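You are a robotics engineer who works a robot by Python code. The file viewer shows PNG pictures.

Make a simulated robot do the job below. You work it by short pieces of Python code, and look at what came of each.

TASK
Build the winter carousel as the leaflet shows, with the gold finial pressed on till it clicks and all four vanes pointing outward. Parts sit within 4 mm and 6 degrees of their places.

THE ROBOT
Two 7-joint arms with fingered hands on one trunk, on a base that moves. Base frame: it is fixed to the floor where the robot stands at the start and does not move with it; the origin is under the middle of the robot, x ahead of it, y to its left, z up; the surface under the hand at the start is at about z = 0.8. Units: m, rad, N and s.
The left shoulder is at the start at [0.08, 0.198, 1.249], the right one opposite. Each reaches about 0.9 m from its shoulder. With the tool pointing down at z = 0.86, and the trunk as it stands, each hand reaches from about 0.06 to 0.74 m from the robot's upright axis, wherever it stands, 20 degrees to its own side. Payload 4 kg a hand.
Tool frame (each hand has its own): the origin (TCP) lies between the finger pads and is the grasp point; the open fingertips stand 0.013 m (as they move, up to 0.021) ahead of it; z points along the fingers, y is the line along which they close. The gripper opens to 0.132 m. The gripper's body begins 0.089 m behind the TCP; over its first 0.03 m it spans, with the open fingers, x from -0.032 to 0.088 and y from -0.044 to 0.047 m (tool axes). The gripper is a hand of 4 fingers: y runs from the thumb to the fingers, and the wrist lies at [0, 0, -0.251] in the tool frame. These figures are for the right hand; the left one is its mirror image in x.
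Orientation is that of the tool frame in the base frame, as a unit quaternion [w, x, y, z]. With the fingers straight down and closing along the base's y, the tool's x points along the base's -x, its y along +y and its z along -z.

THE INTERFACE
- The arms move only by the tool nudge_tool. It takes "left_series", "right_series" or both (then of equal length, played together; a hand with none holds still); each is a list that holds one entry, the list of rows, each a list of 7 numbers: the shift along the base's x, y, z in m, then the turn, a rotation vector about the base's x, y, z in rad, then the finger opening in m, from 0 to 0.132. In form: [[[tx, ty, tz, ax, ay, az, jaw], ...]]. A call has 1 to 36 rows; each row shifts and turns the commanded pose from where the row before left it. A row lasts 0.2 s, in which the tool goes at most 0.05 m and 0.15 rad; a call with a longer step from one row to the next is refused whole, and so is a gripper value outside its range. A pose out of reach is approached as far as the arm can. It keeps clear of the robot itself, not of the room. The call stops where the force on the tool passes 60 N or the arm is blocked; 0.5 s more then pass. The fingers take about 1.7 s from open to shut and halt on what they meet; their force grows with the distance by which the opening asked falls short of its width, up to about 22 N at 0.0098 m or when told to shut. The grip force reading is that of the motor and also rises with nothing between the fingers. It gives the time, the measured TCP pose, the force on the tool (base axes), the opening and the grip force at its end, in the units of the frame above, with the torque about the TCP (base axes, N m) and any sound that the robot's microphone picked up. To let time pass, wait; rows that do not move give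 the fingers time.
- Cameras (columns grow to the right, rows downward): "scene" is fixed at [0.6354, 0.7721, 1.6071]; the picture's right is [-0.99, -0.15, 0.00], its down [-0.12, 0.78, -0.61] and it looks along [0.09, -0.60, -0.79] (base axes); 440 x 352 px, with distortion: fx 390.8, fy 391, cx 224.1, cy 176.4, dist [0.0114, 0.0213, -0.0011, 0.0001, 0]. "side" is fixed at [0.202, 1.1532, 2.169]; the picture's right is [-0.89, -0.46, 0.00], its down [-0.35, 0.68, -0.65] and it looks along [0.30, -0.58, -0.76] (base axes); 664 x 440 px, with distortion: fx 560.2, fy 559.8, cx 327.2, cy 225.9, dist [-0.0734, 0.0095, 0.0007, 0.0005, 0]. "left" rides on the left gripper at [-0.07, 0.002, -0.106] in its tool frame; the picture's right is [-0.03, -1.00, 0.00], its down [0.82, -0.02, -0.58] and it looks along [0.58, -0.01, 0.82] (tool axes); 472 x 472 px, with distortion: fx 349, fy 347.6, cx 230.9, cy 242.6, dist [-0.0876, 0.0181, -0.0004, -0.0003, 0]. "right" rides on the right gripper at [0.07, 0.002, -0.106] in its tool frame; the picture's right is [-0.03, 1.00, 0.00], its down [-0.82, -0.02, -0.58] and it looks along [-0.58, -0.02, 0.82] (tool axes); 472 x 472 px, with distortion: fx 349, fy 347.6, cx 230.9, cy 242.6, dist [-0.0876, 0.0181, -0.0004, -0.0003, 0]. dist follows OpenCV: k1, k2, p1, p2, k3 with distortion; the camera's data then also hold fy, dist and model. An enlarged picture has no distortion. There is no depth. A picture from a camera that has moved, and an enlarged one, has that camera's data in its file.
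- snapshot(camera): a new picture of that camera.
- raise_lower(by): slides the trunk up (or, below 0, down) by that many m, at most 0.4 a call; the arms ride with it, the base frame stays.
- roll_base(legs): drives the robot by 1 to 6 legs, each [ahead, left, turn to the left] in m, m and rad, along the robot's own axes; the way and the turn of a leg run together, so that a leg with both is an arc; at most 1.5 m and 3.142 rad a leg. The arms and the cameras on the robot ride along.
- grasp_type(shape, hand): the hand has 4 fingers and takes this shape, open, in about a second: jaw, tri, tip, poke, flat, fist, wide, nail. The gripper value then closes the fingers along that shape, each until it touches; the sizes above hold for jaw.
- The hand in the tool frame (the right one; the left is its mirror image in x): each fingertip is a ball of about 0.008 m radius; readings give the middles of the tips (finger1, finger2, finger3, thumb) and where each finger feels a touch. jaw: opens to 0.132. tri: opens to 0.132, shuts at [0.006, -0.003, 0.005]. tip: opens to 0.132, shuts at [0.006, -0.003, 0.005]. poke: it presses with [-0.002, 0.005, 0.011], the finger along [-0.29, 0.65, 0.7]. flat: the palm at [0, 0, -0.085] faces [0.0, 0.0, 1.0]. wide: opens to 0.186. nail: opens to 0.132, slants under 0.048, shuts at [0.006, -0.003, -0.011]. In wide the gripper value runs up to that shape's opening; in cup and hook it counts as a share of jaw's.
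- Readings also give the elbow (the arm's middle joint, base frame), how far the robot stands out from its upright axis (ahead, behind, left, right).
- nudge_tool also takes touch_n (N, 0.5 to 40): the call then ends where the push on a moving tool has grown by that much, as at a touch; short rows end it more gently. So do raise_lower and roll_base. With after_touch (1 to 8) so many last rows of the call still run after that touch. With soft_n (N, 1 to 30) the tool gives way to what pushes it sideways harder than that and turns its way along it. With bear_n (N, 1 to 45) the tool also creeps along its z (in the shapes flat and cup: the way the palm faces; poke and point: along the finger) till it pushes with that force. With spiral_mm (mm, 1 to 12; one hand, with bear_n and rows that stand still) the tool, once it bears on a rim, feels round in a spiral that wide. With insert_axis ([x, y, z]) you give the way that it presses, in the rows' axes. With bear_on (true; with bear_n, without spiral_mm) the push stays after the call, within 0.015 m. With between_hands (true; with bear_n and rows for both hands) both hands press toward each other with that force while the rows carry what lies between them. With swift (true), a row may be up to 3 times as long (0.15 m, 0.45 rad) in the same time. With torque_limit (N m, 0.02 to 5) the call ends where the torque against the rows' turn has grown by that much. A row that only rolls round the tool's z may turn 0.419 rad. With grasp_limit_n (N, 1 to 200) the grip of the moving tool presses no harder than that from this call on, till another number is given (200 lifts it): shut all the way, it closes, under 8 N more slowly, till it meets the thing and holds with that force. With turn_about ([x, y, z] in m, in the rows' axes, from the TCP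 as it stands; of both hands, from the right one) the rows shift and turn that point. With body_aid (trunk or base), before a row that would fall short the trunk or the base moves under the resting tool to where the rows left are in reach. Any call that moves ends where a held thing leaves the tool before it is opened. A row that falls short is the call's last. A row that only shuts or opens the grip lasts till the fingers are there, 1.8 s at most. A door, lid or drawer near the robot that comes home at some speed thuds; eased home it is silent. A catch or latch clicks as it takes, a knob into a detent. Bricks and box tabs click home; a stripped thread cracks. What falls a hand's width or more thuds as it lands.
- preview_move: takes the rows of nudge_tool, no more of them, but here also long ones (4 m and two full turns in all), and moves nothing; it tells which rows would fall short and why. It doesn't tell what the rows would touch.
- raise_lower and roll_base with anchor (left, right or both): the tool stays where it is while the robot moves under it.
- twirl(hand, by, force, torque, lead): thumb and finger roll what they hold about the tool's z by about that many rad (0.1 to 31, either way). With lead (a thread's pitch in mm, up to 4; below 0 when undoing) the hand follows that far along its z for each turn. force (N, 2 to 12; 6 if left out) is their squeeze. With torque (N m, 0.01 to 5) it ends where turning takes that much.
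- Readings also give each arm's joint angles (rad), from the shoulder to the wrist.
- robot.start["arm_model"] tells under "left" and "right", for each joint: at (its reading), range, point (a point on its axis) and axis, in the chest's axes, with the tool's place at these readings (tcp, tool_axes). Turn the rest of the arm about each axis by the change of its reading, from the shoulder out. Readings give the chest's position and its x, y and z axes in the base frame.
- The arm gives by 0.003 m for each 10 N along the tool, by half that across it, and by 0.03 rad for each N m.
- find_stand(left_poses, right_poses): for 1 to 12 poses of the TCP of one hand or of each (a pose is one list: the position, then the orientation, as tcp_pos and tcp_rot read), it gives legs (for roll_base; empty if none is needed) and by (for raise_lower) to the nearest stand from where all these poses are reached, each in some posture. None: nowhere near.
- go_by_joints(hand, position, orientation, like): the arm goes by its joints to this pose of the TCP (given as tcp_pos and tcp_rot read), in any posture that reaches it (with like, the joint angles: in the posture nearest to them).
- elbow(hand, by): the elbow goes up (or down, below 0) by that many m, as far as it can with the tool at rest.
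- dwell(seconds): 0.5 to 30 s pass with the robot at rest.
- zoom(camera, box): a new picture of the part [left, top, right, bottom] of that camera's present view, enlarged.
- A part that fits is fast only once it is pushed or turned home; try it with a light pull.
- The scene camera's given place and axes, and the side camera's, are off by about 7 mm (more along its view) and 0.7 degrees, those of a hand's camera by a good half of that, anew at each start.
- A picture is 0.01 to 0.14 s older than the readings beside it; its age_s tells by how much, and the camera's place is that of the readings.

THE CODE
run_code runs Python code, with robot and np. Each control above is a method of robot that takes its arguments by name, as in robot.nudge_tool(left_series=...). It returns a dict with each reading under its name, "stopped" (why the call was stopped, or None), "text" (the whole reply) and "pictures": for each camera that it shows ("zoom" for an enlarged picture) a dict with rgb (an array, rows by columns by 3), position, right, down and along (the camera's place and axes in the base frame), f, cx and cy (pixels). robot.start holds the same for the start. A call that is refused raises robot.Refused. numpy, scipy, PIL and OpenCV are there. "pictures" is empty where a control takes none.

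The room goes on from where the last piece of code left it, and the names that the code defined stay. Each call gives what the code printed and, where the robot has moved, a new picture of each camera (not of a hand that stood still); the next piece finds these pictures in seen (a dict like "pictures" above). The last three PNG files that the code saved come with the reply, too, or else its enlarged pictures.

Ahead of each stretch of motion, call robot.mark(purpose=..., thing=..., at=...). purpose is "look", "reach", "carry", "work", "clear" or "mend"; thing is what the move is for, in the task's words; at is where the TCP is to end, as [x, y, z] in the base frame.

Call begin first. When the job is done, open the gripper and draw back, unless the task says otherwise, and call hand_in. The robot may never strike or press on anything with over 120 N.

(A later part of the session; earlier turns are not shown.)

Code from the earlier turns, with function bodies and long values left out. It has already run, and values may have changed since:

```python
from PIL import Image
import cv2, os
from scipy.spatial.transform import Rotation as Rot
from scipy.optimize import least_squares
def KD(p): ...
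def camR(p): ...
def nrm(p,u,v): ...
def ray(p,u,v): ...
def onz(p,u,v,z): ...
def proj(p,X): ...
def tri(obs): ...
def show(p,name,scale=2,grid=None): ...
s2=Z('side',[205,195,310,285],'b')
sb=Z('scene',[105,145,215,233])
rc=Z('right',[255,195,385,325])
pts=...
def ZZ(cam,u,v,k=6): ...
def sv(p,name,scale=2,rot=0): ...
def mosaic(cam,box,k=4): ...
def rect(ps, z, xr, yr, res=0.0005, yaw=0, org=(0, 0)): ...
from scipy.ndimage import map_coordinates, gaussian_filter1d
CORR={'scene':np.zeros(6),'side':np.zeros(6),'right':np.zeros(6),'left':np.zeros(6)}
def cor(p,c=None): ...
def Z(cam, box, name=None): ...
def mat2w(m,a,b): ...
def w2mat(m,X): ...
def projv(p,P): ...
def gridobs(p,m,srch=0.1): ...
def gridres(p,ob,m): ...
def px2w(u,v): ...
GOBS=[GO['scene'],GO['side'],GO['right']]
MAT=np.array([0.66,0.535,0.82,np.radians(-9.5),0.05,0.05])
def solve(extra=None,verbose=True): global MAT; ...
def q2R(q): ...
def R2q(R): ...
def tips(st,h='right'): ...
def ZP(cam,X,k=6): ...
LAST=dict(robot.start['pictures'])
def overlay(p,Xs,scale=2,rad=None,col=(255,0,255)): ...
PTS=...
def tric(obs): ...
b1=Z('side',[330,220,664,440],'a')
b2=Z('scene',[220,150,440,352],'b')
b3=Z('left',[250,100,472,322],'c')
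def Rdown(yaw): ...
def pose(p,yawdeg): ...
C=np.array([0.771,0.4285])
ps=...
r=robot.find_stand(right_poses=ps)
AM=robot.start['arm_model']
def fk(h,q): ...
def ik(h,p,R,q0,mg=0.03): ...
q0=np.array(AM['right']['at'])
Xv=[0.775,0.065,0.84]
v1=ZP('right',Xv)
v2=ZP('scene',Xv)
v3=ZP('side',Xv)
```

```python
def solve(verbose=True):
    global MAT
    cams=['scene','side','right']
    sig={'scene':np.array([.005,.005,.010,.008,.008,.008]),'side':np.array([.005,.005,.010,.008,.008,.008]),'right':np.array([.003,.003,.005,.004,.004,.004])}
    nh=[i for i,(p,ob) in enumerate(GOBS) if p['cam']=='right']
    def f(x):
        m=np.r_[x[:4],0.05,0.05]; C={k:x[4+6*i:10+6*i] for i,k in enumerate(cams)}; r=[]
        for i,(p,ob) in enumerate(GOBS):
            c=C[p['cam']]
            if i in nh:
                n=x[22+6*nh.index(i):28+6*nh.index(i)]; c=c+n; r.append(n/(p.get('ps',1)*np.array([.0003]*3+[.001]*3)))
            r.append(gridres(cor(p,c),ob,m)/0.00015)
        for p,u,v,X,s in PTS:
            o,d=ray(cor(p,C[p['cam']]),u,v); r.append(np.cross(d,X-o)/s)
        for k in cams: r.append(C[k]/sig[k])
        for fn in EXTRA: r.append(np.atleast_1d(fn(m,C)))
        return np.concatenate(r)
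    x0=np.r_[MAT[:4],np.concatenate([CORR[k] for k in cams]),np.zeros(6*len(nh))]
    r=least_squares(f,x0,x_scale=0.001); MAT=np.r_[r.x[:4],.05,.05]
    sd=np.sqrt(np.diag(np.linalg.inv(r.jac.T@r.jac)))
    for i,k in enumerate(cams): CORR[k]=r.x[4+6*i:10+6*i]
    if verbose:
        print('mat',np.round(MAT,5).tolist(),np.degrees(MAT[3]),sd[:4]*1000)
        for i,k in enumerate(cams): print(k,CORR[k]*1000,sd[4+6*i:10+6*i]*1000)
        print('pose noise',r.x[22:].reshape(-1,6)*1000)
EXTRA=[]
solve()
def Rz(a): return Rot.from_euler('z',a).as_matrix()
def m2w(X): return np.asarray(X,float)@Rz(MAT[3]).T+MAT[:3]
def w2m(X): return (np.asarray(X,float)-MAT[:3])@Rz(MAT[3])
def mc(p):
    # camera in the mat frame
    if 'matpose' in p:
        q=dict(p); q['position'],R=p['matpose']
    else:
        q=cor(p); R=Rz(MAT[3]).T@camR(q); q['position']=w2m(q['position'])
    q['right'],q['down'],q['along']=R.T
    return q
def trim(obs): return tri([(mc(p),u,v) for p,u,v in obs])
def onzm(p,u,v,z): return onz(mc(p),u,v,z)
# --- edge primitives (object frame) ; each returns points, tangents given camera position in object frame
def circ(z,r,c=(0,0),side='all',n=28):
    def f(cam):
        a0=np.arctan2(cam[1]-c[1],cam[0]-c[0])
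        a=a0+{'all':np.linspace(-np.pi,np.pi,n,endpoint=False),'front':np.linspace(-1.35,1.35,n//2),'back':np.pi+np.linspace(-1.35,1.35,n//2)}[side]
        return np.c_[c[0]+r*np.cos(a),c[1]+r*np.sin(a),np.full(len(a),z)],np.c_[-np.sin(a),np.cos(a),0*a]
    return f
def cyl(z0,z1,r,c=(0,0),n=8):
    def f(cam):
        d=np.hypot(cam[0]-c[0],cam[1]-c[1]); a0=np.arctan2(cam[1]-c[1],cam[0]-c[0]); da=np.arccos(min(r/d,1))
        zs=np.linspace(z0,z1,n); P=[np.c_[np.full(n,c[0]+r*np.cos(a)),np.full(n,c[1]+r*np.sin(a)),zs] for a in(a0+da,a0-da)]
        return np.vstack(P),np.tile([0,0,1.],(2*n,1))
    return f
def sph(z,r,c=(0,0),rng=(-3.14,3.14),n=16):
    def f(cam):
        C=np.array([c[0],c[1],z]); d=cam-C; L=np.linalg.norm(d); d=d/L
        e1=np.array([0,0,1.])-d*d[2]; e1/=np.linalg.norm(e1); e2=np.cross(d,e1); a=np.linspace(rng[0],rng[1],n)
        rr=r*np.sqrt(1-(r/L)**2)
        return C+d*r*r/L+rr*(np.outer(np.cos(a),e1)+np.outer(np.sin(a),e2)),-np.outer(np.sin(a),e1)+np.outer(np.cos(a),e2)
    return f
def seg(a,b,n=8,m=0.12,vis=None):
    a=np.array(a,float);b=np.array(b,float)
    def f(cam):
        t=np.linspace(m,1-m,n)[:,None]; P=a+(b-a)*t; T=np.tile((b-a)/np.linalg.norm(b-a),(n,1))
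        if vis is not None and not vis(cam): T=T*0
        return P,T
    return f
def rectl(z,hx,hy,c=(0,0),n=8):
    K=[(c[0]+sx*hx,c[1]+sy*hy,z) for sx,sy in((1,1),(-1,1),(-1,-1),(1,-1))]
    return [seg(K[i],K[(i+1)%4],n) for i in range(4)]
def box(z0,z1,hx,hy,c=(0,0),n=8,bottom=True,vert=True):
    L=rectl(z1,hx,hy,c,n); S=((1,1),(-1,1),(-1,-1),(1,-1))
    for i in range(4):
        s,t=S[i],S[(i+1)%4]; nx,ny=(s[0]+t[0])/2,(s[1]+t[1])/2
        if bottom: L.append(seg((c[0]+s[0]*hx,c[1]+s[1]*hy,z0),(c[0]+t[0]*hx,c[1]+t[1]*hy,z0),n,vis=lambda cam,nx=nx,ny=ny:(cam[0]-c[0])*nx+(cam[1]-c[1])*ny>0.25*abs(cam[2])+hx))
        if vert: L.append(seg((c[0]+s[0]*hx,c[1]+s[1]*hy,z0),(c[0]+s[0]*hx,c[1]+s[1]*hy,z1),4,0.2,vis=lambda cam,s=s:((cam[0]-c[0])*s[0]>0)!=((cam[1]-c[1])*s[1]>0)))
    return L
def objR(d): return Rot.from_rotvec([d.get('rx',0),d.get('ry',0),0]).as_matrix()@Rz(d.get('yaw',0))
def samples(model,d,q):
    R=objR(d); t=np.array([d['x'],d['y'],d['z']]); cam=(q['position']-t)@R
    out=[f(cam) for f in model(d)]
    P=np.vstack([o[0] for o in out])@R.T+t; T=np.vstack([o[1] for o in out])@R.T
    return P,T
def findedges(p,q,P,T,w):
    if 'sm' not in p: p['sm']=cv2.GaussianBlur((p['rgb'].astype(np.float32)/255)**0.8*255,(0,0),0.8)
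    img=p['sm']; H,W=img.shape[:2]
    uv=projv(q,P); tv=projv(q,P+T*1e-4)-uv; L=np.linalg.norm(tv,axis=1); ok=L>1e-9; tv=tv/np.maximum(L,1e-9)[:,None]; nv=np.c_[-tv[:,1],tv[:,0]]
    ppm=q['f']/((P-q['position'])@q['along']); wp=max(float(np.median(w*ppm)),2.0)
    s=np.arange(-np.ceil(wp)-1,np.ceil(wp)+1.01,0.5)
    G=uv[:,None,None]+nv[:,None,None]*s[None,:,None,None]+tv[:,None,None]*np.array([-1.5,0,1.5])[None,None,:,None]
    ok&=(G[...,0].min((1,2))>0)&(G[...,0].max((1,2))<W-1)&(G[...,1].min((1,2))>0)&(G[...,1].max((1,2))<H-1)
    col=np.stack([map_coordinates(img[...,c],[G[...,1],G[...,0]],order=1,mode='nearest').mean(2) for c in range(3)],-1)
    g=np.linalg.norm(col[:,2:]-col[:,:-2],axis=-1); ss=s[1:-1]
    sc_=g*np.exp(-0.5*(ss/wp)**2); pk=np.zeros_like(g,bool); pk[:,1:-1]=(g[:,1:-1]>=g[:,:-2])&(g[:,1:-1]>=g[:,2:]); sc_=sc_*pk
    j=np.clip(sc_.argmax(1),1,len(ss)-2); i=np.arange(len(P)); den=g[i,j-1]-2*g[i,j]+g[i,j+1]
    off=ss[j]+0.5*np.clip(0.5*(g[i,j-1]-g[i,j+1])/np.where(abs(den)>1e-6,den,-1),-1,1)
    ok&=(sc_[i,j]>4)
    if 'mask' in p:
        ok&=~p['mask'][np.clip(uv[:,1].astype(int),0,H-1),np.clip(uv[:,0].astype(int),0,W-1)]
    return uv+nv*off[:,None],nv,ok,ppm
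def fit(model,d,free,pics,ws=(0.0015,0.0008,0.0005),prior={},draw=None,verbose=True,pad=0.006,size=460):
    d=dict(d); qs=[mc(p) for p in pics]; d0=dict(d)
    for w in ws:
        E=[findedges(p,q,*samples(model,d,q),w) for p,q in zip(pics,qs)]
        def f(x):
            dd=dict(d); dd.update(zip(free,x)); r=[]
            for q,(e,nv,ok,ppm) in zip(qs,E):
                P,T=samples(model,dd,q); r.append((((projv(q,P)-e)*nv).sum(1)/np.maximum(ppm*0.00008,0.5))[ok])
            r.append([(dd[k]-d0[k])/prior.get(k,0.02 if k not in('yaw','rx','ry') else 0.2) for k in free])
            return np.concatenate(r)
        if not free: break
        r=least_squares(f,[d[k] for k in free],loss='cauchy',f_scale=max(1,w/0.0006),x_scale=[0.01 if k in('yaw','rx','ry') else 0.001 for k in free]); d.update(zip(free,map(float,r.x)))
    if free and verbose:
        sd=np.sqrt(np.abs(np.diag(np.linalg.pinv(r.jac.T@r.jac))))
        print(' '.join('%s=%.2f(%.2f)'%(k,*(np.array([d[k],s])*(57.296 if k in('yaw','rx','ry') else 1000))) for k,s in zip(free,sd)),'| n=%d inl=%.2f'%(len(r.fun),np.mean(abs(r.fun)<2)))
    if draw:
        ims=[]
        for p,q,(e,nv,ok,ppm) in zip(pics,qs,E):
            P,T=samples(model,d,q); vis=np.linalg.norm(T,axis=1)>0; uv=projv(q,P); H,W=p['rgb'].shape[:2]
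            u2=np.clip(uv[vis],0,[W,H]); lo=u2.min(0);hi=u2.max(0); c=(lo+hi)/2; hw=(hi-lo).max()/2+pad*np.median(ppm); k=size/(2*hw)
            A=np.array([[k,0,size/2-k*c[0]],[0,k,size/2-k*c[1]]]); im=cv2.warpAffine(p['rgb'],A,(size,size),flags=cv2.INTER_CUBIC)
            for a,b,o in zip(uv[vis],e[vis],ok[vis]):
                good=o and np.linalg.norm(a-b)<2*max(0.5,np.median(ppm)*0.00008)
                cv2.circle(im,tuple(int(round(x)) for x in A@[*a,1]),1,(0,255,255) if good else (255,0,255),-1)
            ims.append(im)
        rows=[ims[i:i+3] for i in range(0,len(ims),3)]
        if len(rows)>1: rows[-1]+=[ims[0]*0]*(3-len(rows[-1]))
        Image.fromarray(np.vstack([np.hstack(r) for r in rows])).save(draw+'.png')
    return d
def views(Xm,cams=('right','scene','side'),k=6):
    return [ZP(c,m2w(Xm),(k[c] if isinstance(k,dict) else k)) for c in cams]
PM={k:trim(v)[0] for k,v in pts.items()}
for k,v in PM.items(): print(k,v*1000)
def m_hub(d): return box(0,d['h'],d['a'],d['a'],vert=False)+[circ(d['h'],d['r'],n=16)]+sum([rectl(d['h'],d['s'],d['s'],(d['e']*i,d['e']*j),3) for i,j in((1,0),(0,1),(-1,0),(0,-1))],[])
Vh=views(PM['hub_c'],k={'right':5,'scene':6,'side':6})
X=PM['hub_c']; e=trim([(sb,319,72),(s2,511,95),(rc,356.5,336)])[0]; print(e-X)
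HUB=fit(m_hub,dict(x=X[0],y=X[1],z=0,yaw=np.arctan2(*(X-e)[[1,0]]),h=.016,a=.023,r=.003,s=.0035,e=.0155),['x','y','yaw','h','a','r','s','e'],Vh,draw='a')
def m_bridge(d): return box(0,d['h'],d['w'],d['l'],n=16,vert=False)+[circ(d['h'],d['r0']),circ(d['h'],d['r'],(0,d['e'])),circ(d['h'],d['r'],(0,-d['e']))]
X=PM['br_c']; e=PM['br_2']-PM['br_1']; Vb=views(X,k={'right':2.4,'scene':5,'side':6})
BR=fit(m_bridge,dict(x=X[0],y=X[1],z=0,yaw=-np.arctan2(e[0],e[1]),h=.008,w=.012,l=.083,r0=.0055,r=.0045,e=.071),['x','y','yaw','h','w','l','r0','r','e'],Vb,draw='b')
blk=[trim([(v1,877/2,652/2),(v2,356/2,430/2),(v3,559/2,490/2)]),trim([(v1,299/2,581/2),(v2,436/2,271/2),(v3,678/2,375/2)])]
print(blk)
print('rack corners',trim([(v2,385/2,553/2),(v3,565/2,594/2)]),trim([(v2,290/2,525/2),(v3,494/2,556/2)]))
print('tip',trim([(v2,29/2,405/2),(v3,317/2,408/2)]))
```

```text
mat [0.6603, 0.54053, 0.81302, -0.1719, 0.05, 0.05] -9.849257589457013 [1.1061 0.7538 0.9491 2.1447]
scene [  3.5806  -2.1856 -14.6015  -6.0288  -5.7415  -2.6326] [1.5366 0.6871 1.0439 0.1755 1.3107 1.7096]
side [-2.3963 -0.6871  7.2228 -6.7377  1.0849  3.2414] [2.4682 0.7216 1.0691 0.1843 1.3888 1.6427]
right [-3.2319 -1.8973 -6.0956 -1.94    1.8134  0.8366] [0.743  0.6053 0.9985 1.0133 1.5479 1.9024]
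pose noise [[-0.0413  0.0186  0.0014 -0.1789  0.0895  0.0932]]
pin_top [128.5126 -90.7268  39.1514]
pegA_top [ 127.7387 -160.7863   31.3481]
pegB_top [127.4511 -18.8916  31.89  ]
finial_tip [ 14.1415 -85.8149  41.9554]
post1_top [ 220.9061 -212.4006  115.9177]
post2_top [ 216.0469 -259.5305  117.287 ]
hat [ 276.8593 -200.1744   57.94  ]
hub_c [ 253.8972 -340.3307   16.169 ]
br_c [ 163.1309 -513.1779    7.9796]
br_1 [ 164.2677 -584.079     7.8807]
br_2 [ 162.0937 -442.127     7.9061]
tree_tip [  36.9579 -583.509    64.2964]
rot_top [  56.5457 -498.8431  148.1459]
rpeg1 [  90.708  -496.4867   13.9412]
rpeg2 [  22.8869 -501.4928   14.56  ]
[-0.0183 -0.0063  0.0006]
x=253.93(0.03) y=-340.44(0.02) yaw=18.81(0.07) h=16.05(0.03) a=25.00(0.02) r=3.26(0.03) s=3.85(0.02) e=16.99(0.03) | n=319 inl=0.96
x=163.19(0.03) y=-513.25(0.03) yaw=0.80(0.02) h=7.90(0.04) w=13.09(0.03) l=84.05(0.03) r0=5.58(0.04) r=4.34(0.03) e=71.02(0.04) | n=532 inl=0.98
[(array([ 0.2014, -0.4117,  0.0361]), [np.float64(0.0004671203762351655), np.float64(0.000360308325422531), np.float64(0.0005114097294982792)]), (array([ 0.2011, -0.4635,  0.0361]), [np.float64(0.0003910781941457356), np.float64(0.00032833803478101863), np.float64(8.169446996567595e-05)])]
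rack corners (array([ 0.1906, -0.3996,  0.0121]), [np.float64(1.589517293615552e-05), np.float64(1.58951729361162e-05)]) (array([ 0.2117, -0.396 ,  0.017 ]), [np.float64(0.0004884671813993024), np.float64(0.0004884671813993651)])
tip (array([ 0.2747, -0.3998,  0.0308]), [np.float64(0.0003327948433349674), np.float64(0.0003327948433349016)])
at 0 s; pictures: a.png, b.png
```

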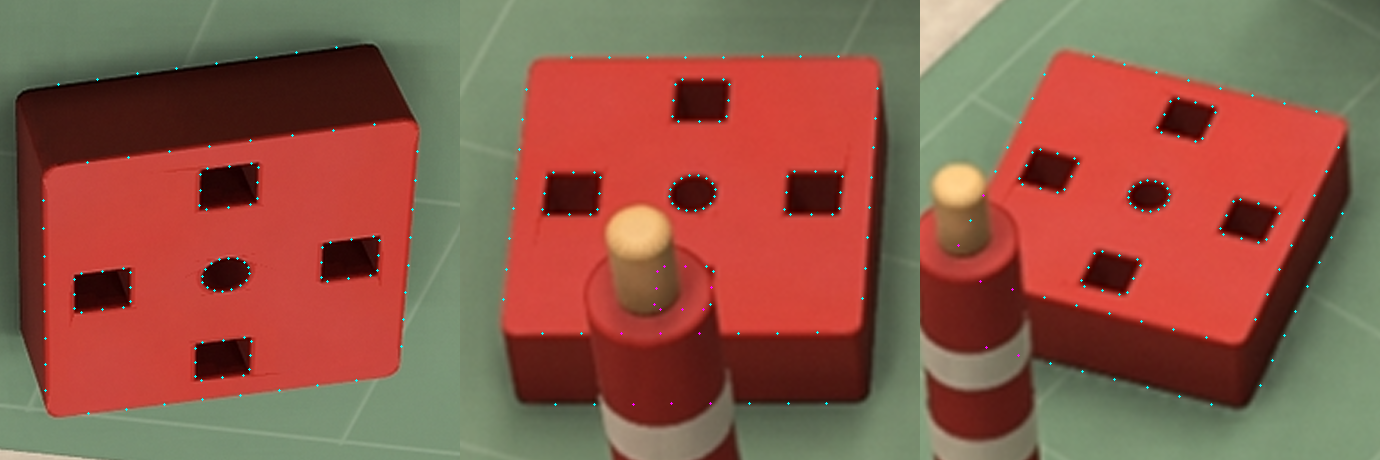

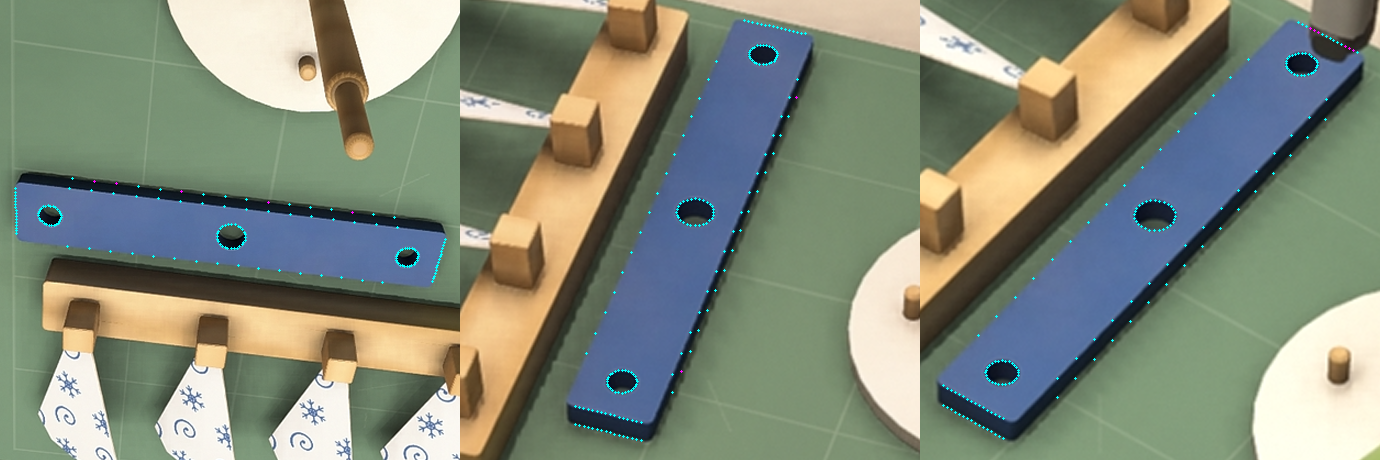

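```python
def m_rack(d): return box(0,d['h'],d['w'],d['l'],n=16,vert=False)
Vr=views([0.21,-0.49,0.02],k={'right':2.2,'scene':4,'side':6})
RK=fit(m_rack,dict(x=.2012,y=-.4895,z=0,yaw=0,h=.016,w=.012,l=.092),['x','y','yaw','h','w','l'],Vr,draw='a',ws=(0.003,0.0015,0.0006))
def m_blk(d): return box(0,d['h'],d['a'],d['b'],n=6,bottom=False)
VN=[]
for i in range(4):
    X=[0.2012,-0.4117-0.052*i,0.03]; vv=views(X)
    VN.append(fit(m_blk,dict(x=X[0],y=X[1],z=0.016,yaw=0,h=.020,a=.006,b=.006),['x','y','yaw','h','a','b'],vv,draw='b' if i==1 else None))
def m_base(d):
    L=[circ(d['h']-0.001,d['R'],side='back',n=60),circ(d['h']+d['hw'],d['rw'],n=30),cyl(d['h']+0.005,d['hp']-0.004,d['rp'])]
    for s in(1,-1): L+=[cyl(d['h']+0.003,d['hq']-0.004,d['rq'],(0,s*d['e']))]
    return L
Vbase=views([0.128,-0.09,0.02],('scene','side'),k={'scene':4,'side':6})
BASE=fit(m_base,dict(x=.128,y=-.090,z=0,yaw=0,h=.018,R=.088,hw=.002,rw=.013,hp=.039,rp=.0025,hq=.032,rq=.004,e=.071),['x','y','yaw','h','R','rw','rp','rq','e'],Vbase,draw='c',size=700,ws=(0.003,0.0015,0.0006))
```

```text
x=198.47(0.09) y=-485.20(0.09) yaw=0.02(0.06) h=20.63(0.14) w=12.29(0.06) l=92.70(0.07) | n=234 inl=0.73
x=201.65(0.06) y=-411.52(0.04) yaw=0.98(0.51) h=20.07(0.08) a=5.74(0.03) b=5.78(0.04) | n=101 inl=0.90
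x=201.75(0.06) y=-463.47(0.03) yaw=0.67(0.46) h=19.95(0.09) a=5.74(0.03) b=5.78(0.03) | n=102 inl=0.92
x=201.68(0.07) y=-515.58(0.04) yaw=-0.01(0.41) h=20.01(0.10) a=5.72(0.03) b=5.90(0.04) | n=100 inl=0.88
x=201.54(0.08) y=-567.47(0.03) yaw=0.76(0.39) h=20.21(0.10) a=5.74(0.03) b=5.84(0.03) | n=101 inl=0.92
x=128.32(0.11) y=-90.19(0.12) yaw=0.13(0.16) h=19.11(0.29) R=86.64(0.09) rw=12.81(0.04) rp=2.86(0.05) rq=3.87(0.04) e=71.12(0.21) | n=225 inl=0.90
at 0 s; pictures: a.png, b.png, c.png
```

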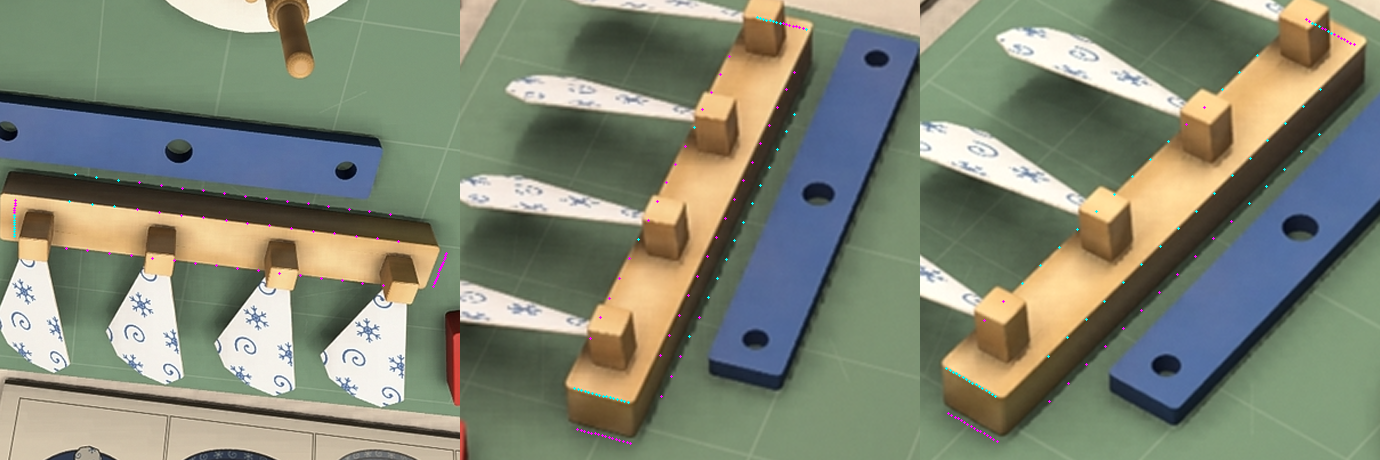

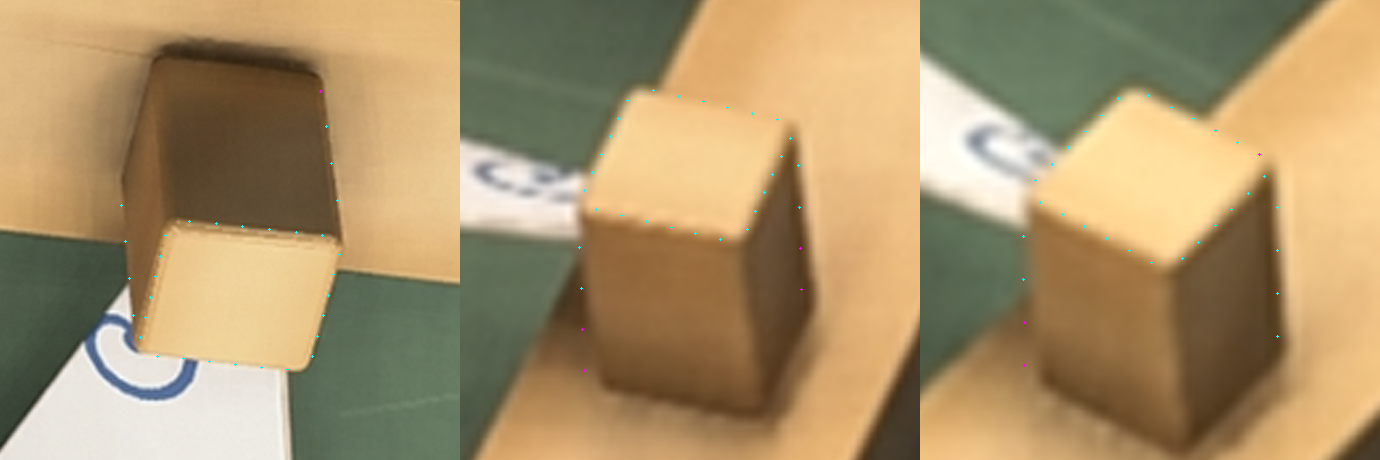

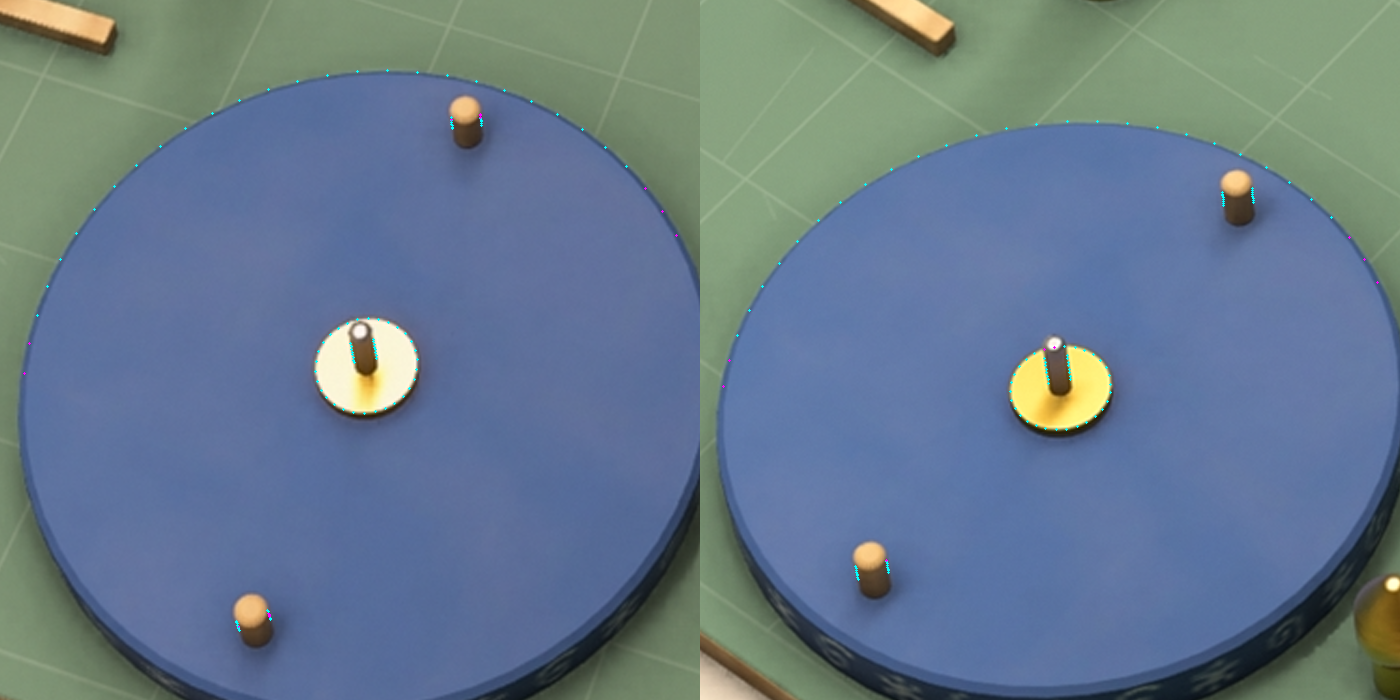

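```python
RK=fit(m_rack,dict(x=.2011,y=-.4895,z=0,yaw=0,h=.016,w=.012,l=.092),['x','y','yaw','h','w','l'],Vr,ws=(0.001,0.0006,0.0005))
def m_rotor(d):
    L=[circ(d['h'],d['R'],n=48),cyl(d['h']+0.003,d['hb']-0.003,d['rb']),cyl(0.04,0.115,d['rs'],n=12),cyl(0.125,0.144,d['rt']),sph(d['H']-d['rt'],d['rt'],rng=(-1.2,1.2),n=8)]
    for s in(1,-1): L+=[cyl(d['h']+0.002,d['hq']-0.002,d['rq'],(s*d['e'],0),n=6)]
    return L
Vro=views([0.0565,-0.499,0.07],k={'right':2.8,'scene':3.8,'side':6})
ROT=fit(m_rotor,dict(x=.0565,y=-.499,z=0,yaw=np.radians(4.2),h=.005,R=.05,hb=.022,rb=.008,rs=.005,rt=.003,H=.149,hq=.014,rq=.003,e=.034),['x','y','yaw','h','R','rb','rs','rt','H','rq','e'],Vro,draw='a',size=600,ws=(0.002,0.001,0.0006))
def m_post(d): return [circ(d['hf'],d['rf'],side='front'),cyl(0.01,0.098,d['r'],n=16),cyl(d['h']+0.004,d['H']-0.004,d['rq'],n=5),circ(d['h'],d['r'],side='front'),sph(d['H']-d['rq'],d['rq'],rng=(-1.2,1.2),n=8)]
POST=[]
for i,k in enumerate(('post1_top','post2_top')):
    X=PM[k]; vv=views([X[0],X[1],0.06],('scene','side'))
    POST.append(fit(m_post,dict(x=X[0],y=X[1],z=0,hf=.003,rf=.013,r=.008,h=.104,H=.117,rq=.004),['x','y','hf','rf','r','h','H','rq'],vv,draw='b' if i==0 else None,size=600,ws=(0.002,0.001,0.0006)))
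Vs=views([PM['hat'][0],PM['hat'][1],0.03],('scene','side')); Vf=views([*PM['finial_tip'][:2],0.02],('scene','side')); Vt=views([*PM['tree_tip'][:2],0.03],('scene','side'))
def ruler(p,x,y,zr,size=440,rr=0.02):
    # side elevation: resample on the vertical plane through the axis that faces the camera
    q=mc(p); d=q['position'][:2]-[x,y]; d/=np.linalg.norm(d); e=np.array([-d[1],d[0],0]); res=(zr[1]-zr[0])/size
    S,Zz=np.meshgrid(np.arange(-rr,rr,res),zr[1]-np.arange(size)*res)
    uv=projv(q,np.array([x,y,0])+S[...,None]*e+Zz[...,None]*np.array([0,0,1.])).astype(np.float32)
    im=cv2.remap(p['rgb'],uv[...,0],uv[...,1],cv2.INTER_CUBIC)
    for z in np.arange(np.ceil(zr[0]*200)/200,zr[1],0.005):
        v=int((zr[1]-z)/res); cv2.line(im,(0,v),(6,v),(255,255,0),1); cv2.line(im,(im.shape[1]//2-2,v),(im.shape[1]//2+2,v),(255,0,255),1)
        if round(z*1000)%10==0: cv2.putText(im,'%d'%round(z*1000),(8,v+4),0,0.35,(255,255,0),1)
    return im
sv(np.hstack([ruler(Vs[0],*PM['hat'][:2],(-0.02,0.075),600),ruler(Vs[1],*PM['hat'][:2],(-0.02,0.075),600),ruler(Vt[0],*PM['tree_tip'][:2],(-0.02,0.075),600),ruler(Vf[0],*PM['finial_tip'][:2],(-0.02,0.075),600),ruler(Vf[1],*PM['finial_tip'][:2],(-0.02,0.075),600)]),'c',1)
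```

```text
x=200.35(0.05) y=-487.57(0.08) yaw=-0.00(0.04) h=17.71(0.09) w=12.19(0.04) l=93.12(0.07) | n=233 inl=0.97
x=56.79(0.02) y=-498.85(0.02) yaw=4.32(0.07) h=5.85(0.09) R=51.88(0.03) rb=7.98(0.03) rs=4.93(0.02) rt=2.94(0.03) H=149.83(0.12) rq=3.00(0.03) e=34.03(0.05) | n=381 inl=0.99
x=220.92(0.14) y=-212.09(0.18) hf=4.59(0.39) rf=12.60(0.12) r=7.94(0.04) h=105.10(0.30) H=119.76(0.31) rq=3.89(0.07) | n=163 inl=0.93
x=216.59(0.14) y=-259.93(0.19) hf=4.40(0.39) rf=12.51(0.13) r=7.93(0.04) h=105.11(0.29) H=119.68(0.31) rq=3.95(0.07) | n=162 inl=0.94
at 0 s; pictures: a.png, b.png, c.png
```

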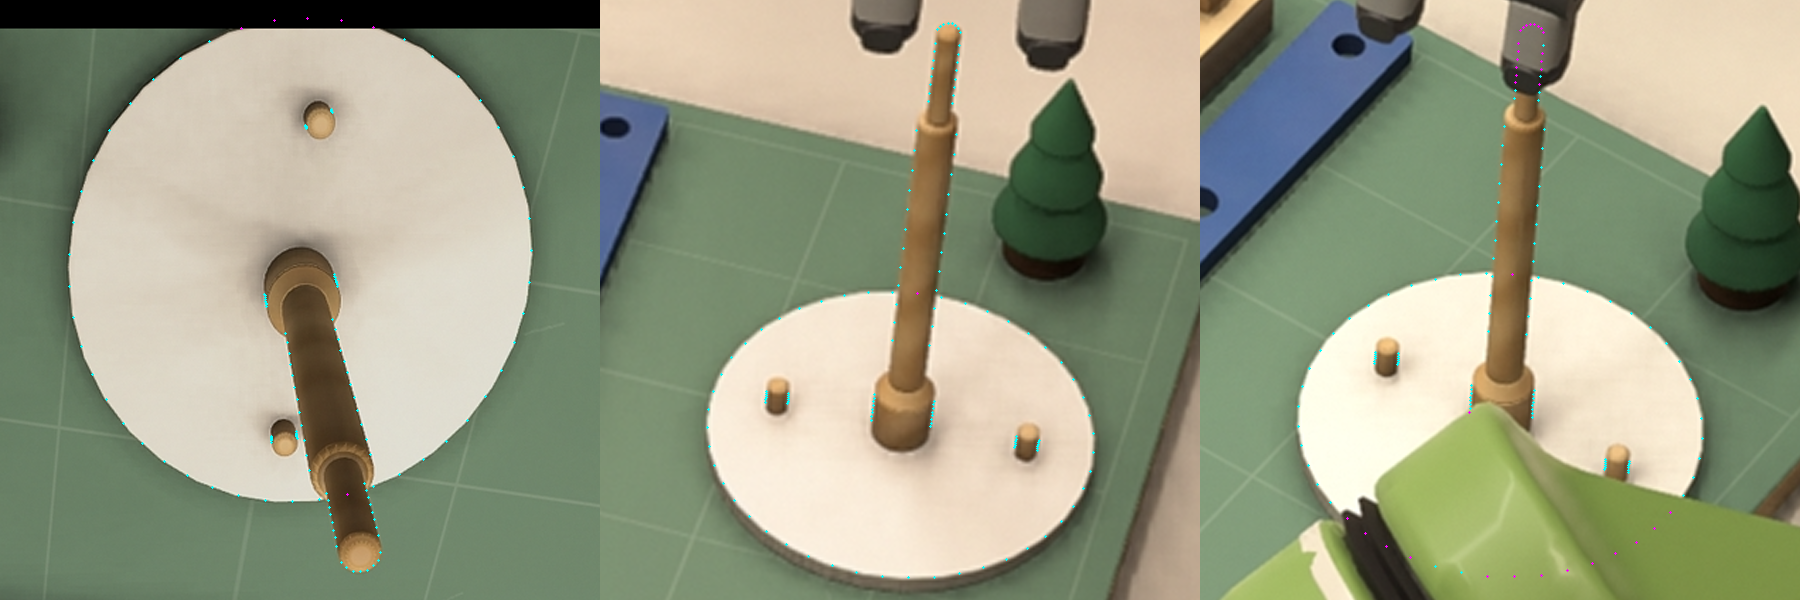

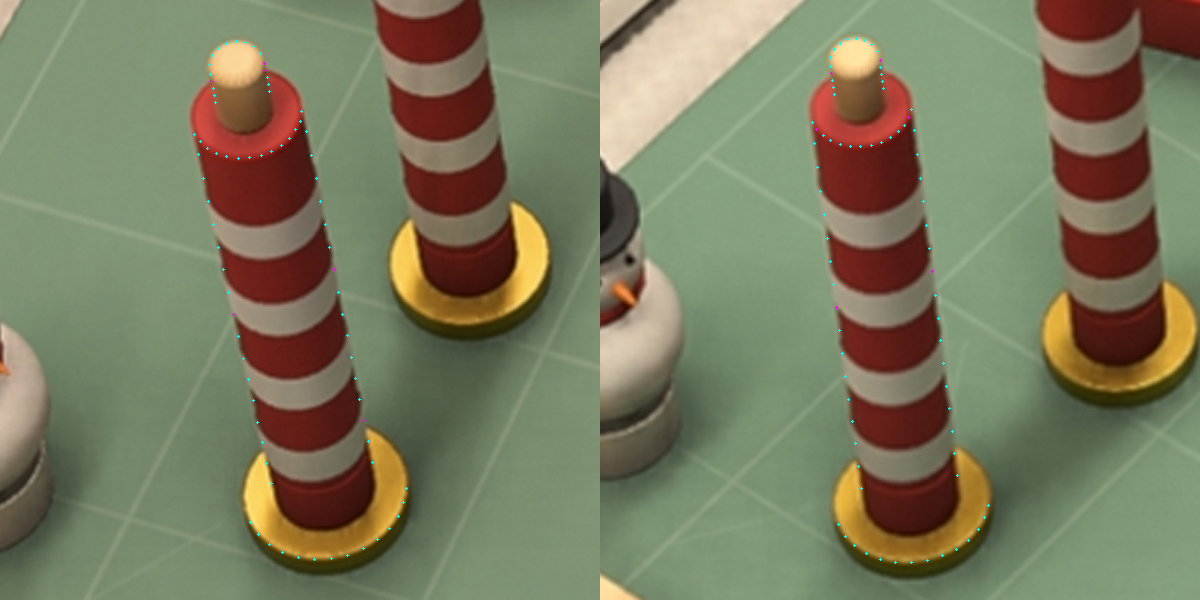

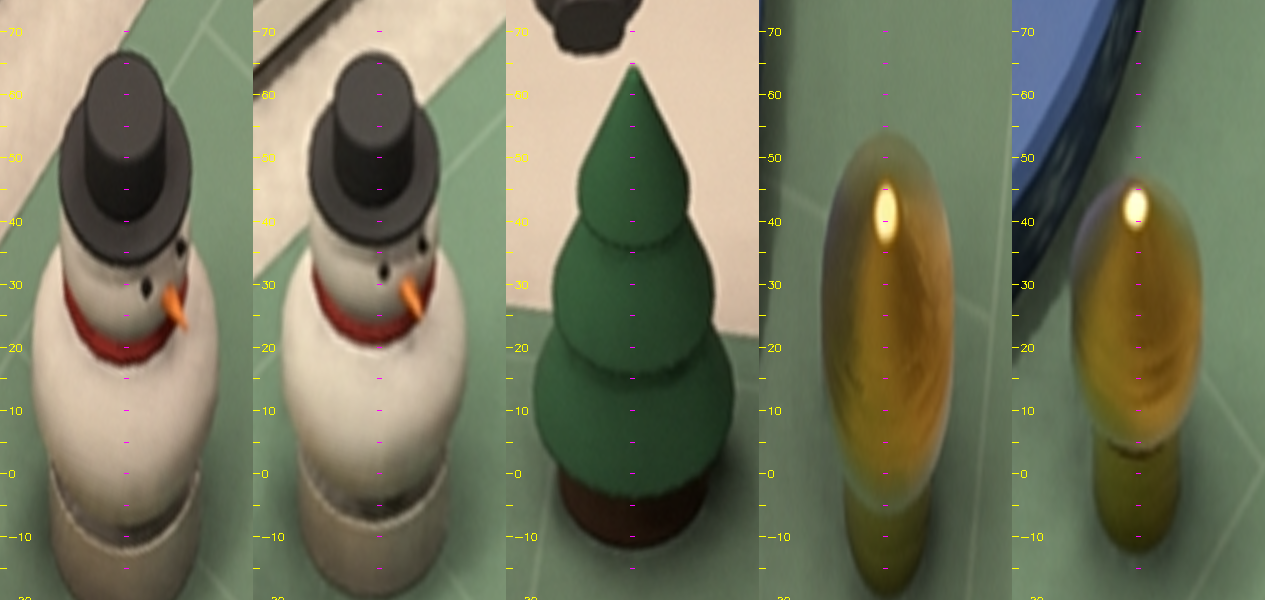

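```python
def m_snow(d): return [circ(0,d['rb'],side='front'),cyl(0.001,0.007,d['rb'],n=4),sph(d['zb'],d['r1'],rng=(0.9,2.0),n=8),sph(d['zb'],d['r1'],rng=(-2.0,-0.9),n=8),circ(d['zr'],d['rr'],side='back'),circ(d['H'],d['rh'])]
SNOW=fit(m_snow,dict(x=PM['hat'][0],y=PM['hat'][1],z=0,rb=.012,zb=.020,r1=.0145,zr=.048,rr=.0103,H=.058,rh=.0063),['x','y','rb','zb','r1','zr','rr','H','rh'],Vs,draw='a',size=500)
def m_tree(d): return [circ(0,d['rb'],side='front'),circ(d['z1'],d['r1'],side='front'),circ(d['z2'],d['r2'],side='front'),circ(d['z3'],d['r3'],side='front')]
TREE=fit(m_tree,dict(x=PM['tree_tip'][0],y=PM['tree_tip'][1],z=0,rb=.012,z1=.012,r1=.016,z2=.028,r2=.0127,z3=.045,r3=.009),['x','y','rb','z1','r1','z2','r2','z3','r3'],Vt,draw='b',size=500)
def m_fin(d): return [circ(0,d['rb'],side='front'),cyl(0.001,0.008,d['rb'],n=4),cyl(0.021,0.028,d['r'],n=4),circ(d['z1'],d['r'],side='front'),circ(d['H'],0.0017,n=8)]
FIN=fit(m_fin,dict(x=PM['finial_tip'][0],y=PM['finial_tip'][1],z=0,rb=.0067,r=.0103,z1=.021,H=.042),['x','y','rb','r','z1','H'],Vf,draw='c',size=500)
ST=dict(robot.start)
def upd(r,quiet=False):
    for k,v in r.items():
        if k not in('pictures','text','stopped'): ST[k]=v
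    for k,p in r['pictures'].items():
        if k!='zoom': LAST[k]=p
    if not quiet:
        extra=[l for l in r['text'].split('\n') if not l.startswith(('left_','right_','trunk','robot x','stands','chest','time'))]
        print('t=%.1f'%r['time'],'stopped:',r['stopped'],'| tcp',np.array(r['right_tcp_pos']),'ypr',ypr(q2R(r['right_tcp_rot'])),'F',r['right_ft_force'],'w',r['right_width'],'g',r['right_gripper_force'],'|',' / '.join(extra))
    return r
def RT(yaw,tilt=0,roll=0):
    # degrees; tilt>0 leans the wrist toward the camera side (tool +x)
    return Rz(np.radians(yaw))@Rot.from_euler('y',-np.radians(tilt)).as_matrix()@Rot.from_euler('x',np.radians(roll)).as_matrix()@np.diag([-1.,1,-1])
def ypr(R):
    a=Rot.from_matrix(R@np.diag([-1.,1,-1])).as_euler('ZYX',degrees=True); return np.array([a[0],-a[1],a[2]]).round(2)
def tcp(h='right'): return np.array(ST[h+'_tcp_pos']),q2R(ST[h+'_tcp_rot'])
def mkrows(pts,rot=None,jaw=None,vmax=0.04,wmax=0.13,blend=0.03,rwin=(0,1),jwin=(0,1),n=None,h='right',nmin=2):
    # pts: polyline from the present TCP (not included); rot: list of rotations passed in turn; jaw: (from,to)
    p0,R0=tcp(h); P=[p0]+[np.array(p,float) for p in pts]; C=[P[0]]
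    for i in range(1,len(P)-1):
        a,b=P[i-1]-P[i],P[i+1]-P[i]; la,lb=np.linalg.norm(a),np.linalg.norm(b); bl=blend[i-1] if np.ndim(blend) else blend
        A=P[i]+a/la*min(bl,la*(0.5 if i>1 else 0.9)); B=P[i]+b/lb*min(bl,lb*(0.5 if i<len(P)-2 else 0.9))
        C+=[(1-t)**2*A+2*t*(1-t)*P[i]+t*t*B for t in np.linspace(0,1,12)]
    C=np.array(C+[P[-1]]); S=np.r_[0,np.cumsum(np.linalg.norm(np.diff(C,axis=0),axis=1)+1e-9)]
    Rs=[R0]+([] if rot is None else (rot if isinstance(rot,list) else [rot]))
    rv=[Rot.from_matrix(Rs[i+1]@Rs[i].T).as_rotvec() for i in range(len(Rs)-1)]; A=np.r_[0,np.cumsum([np.linalg.norm(v)+1e-9 for v in rv])]
    def Rat(f):
        if not rv: return R0
        a=f*A[-1]; i=min(np.searchsorted(A,a,side='right')-1,len(rv)-1); return Rot.from_rotvec(rv[i]*(a-A[i])/(A[i+1]-A[i])).as_matrix()@Rs[i]
    def prof(t,e=0.25):
        t=np.clip(t,0,1); return np.where(t<e,t*t/(2*e),np.where(t>1-e,1-e-(1-t)**2/(2*e),t-e/2))/(1-e)
    if jaw is None: jaw=(JAW[h],JAW[h])
    if np.isscalar(jaw): jaw=(JAW[h],jaw)
    for N in([n] if n else range(nmin,73)):
        t=np.arange(N+1)/N; s=prof(t); X=np.c_[[np.interp(s*S[-1],S,C[:,k]) for k in range(3)]].T
        fr=prof((s-rwin[0])/(rwin[1]-rwin[0]),0.15); RR=[Rat(float(f)) for f in fr]
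        dv=np.array([Rot.from_matrix(RR[i+1]@RR[i].T).as_rotvec() for i in range(N)]); dx=np.diff(X,axis=0)
        if np.linalg.norm(dx,axis=1).max()<=vmax and np.linalg.norm(dv,axis=1).max()<=wmax: break
    j=jaw[0]+(jaw[1]-jaw[0])*np.clip((t[1:]-jwin[0])/(jwin[1]-jwin[0]),0,1)
    return np.c_[dx,dv,j].tolist()
JAW={'right':0.132,'left':0.132}
def run(rows,left=None,quiet=False,**kw):
    for i in range(0,len(rows),36):
        a=dict(right_series=[rows[i:i+36]])
        if left: a['left_series']=[left[i:i+36]]
        r=upd(robot.nudge_tool(**a,**kw),quiet)
        if r['stopped']: break
    JAW['right']=rows[-1][6]
    return r
def mark(purpose,thing,at): robot.mark(purpose=purpose,thing=thing,at=[round(float(x),4) for x in at])
Xr=m2w([ROT['x'],ROT['y'],0]); print(Xr)
rl=mkrows([[0.19,0.45,0.885]],rot=RT(25),h='left',vmax=0.045)
rr=mkrows([[Xr[0]+0.006,Xr[1]+0.002,0.995]],rot=RT(-5.5),n=len(rl))
print(len(rl)); print(robot.preview_move(left_series=[rl],right_series=[rr])['text'])
```

```text
x=275.44(0.18) y=-197.79(0.19) rb=11.73(0.11) zb=23.94(0.48) r1=14.47(0.08) zr=52.78(0.59) rr=10.40(0.20) H=62.32(0.33) rh=6.37(0.05) | n=145 inl=0.85
x=36.90(0.07) y=-583.32(0.21) rb=11.82(0.16) z1=12.52(0.32) r1=16.02(0.18) z2=29.04(0.32) r2=13.03(0.20) z3=45.25(0.31) r3=9.08(0.18) | n=121 inl=0.97
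x=13.73(0.06) y=-84.85(0.09) rb=6.86(0.06) r=10.28(0.08) z1=21.93(0.31) H=43.67(0.25) | n=107 inl=0.93
[0.6309 0.0393 0.813 ]
10
left hand would fall short: row 1, 2, 3, 4, 5, 6, 7, 8, 9, 10 (row 1: joint 3, 6 at its end (1 is at the shoulder); short by 0.005 m and 0.0 rad; another posture of the arm reaches the last pose; with body_aid the robot looks for a place from which the rows are in reach)
left fingertips at the last pose, as now bent (base frame): [[0.174, 0.522, 0.882], [0.142, 0.507, 0.882], [0.204, 0.373, 0.881], [0.236, 0.388, 0.881]]
right fingertips at the last pose, as now bent (base frame): [[0.624, 0.115, 0.991], [0.66, 0.112, 0.991], [0.646, -0.035, 0.991], [0.61, -0.032, 0.991]]
at 0 s; pictures: scene, side, a.png, b.png, c.png
```

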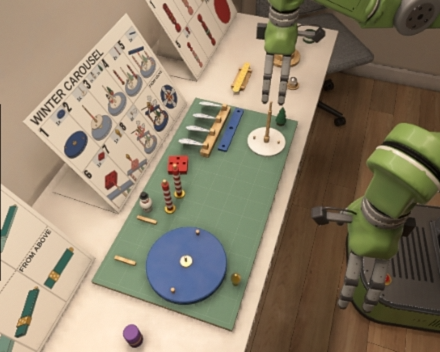

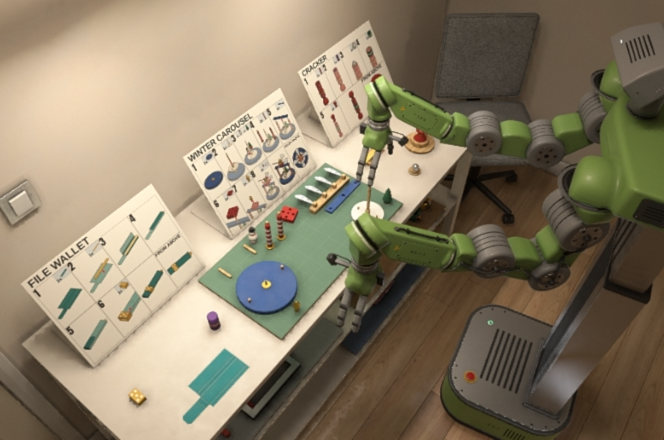

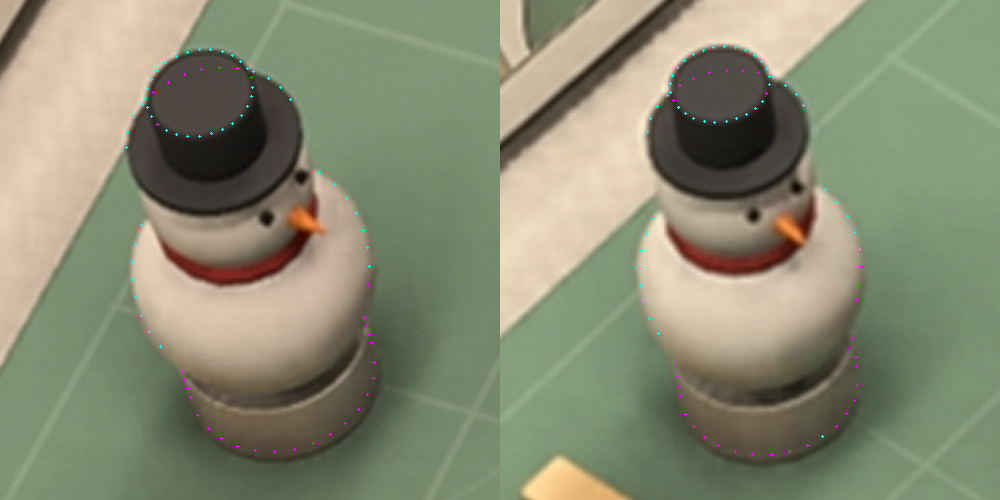

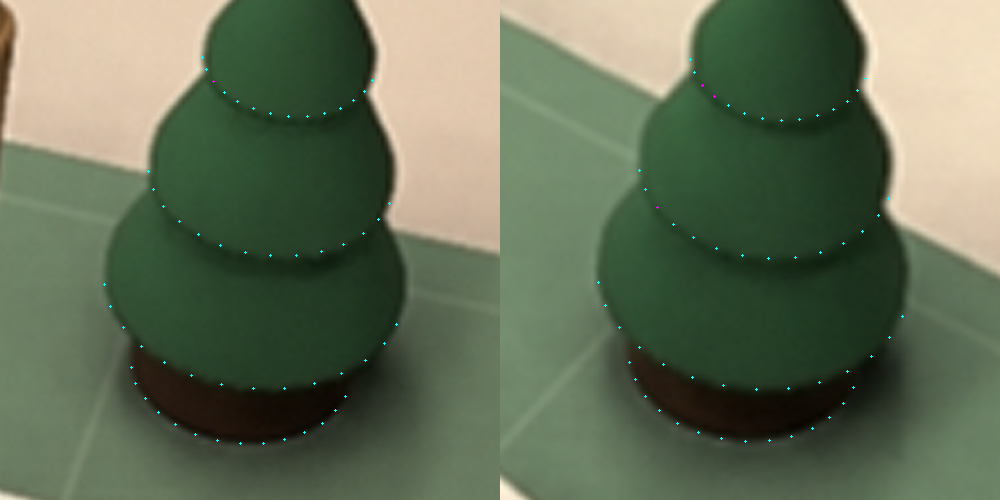

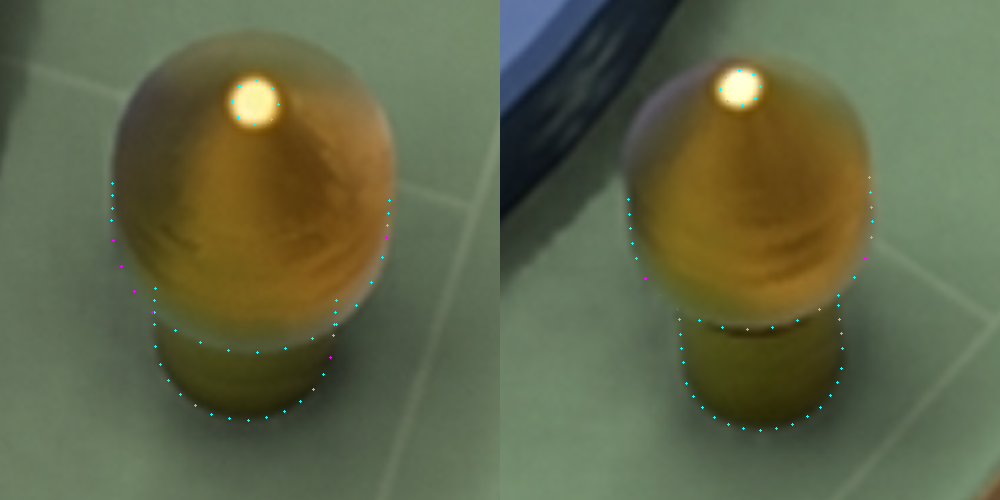

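```python
for pts_,yaw in [([[0.44,0.50,0.90],[0.20,0.52,0.86]],30),([[0.40,0.56,0.93],[0.20,0.56,0.88]],35),([[0.38,0.60,0.96],[0.18,0.62,0.92]],40)]:
    rl=mkrows(pts_,rot=RT(yaw),h='left',vmax=0.045,blend=0.12)
    print(len(rl)); print(robot.preview_move(left_series=[rl])['text'])
```

```text
11
every row is in reach
left fingertips at the last pose, as now bent (base frame): [[0.177, 0.591, 0.857], [0.146, 0.573, 0.857], [0.22, 0.445, 0.856], [0.251, 0.463, 0.856]]
10
every row is in reach
left fingertips at the last pose, as now bent (base frame): [[0.171, 0.629, 0.877], [0.142, 0.608, 0.877], [0.226, 0.487, 0.876], [0.256, 0.507, 0.876]]
11
every row is in reach
left fingertips at the last pose, as now bent (base frame): [[0.145, 0.686, 0.917], [0.118, 0.663, 0.917], [0.212, 0.55, 0.916], [0.24, 0.573, 0.916]]
at 0 s; pictures: scene, side
```

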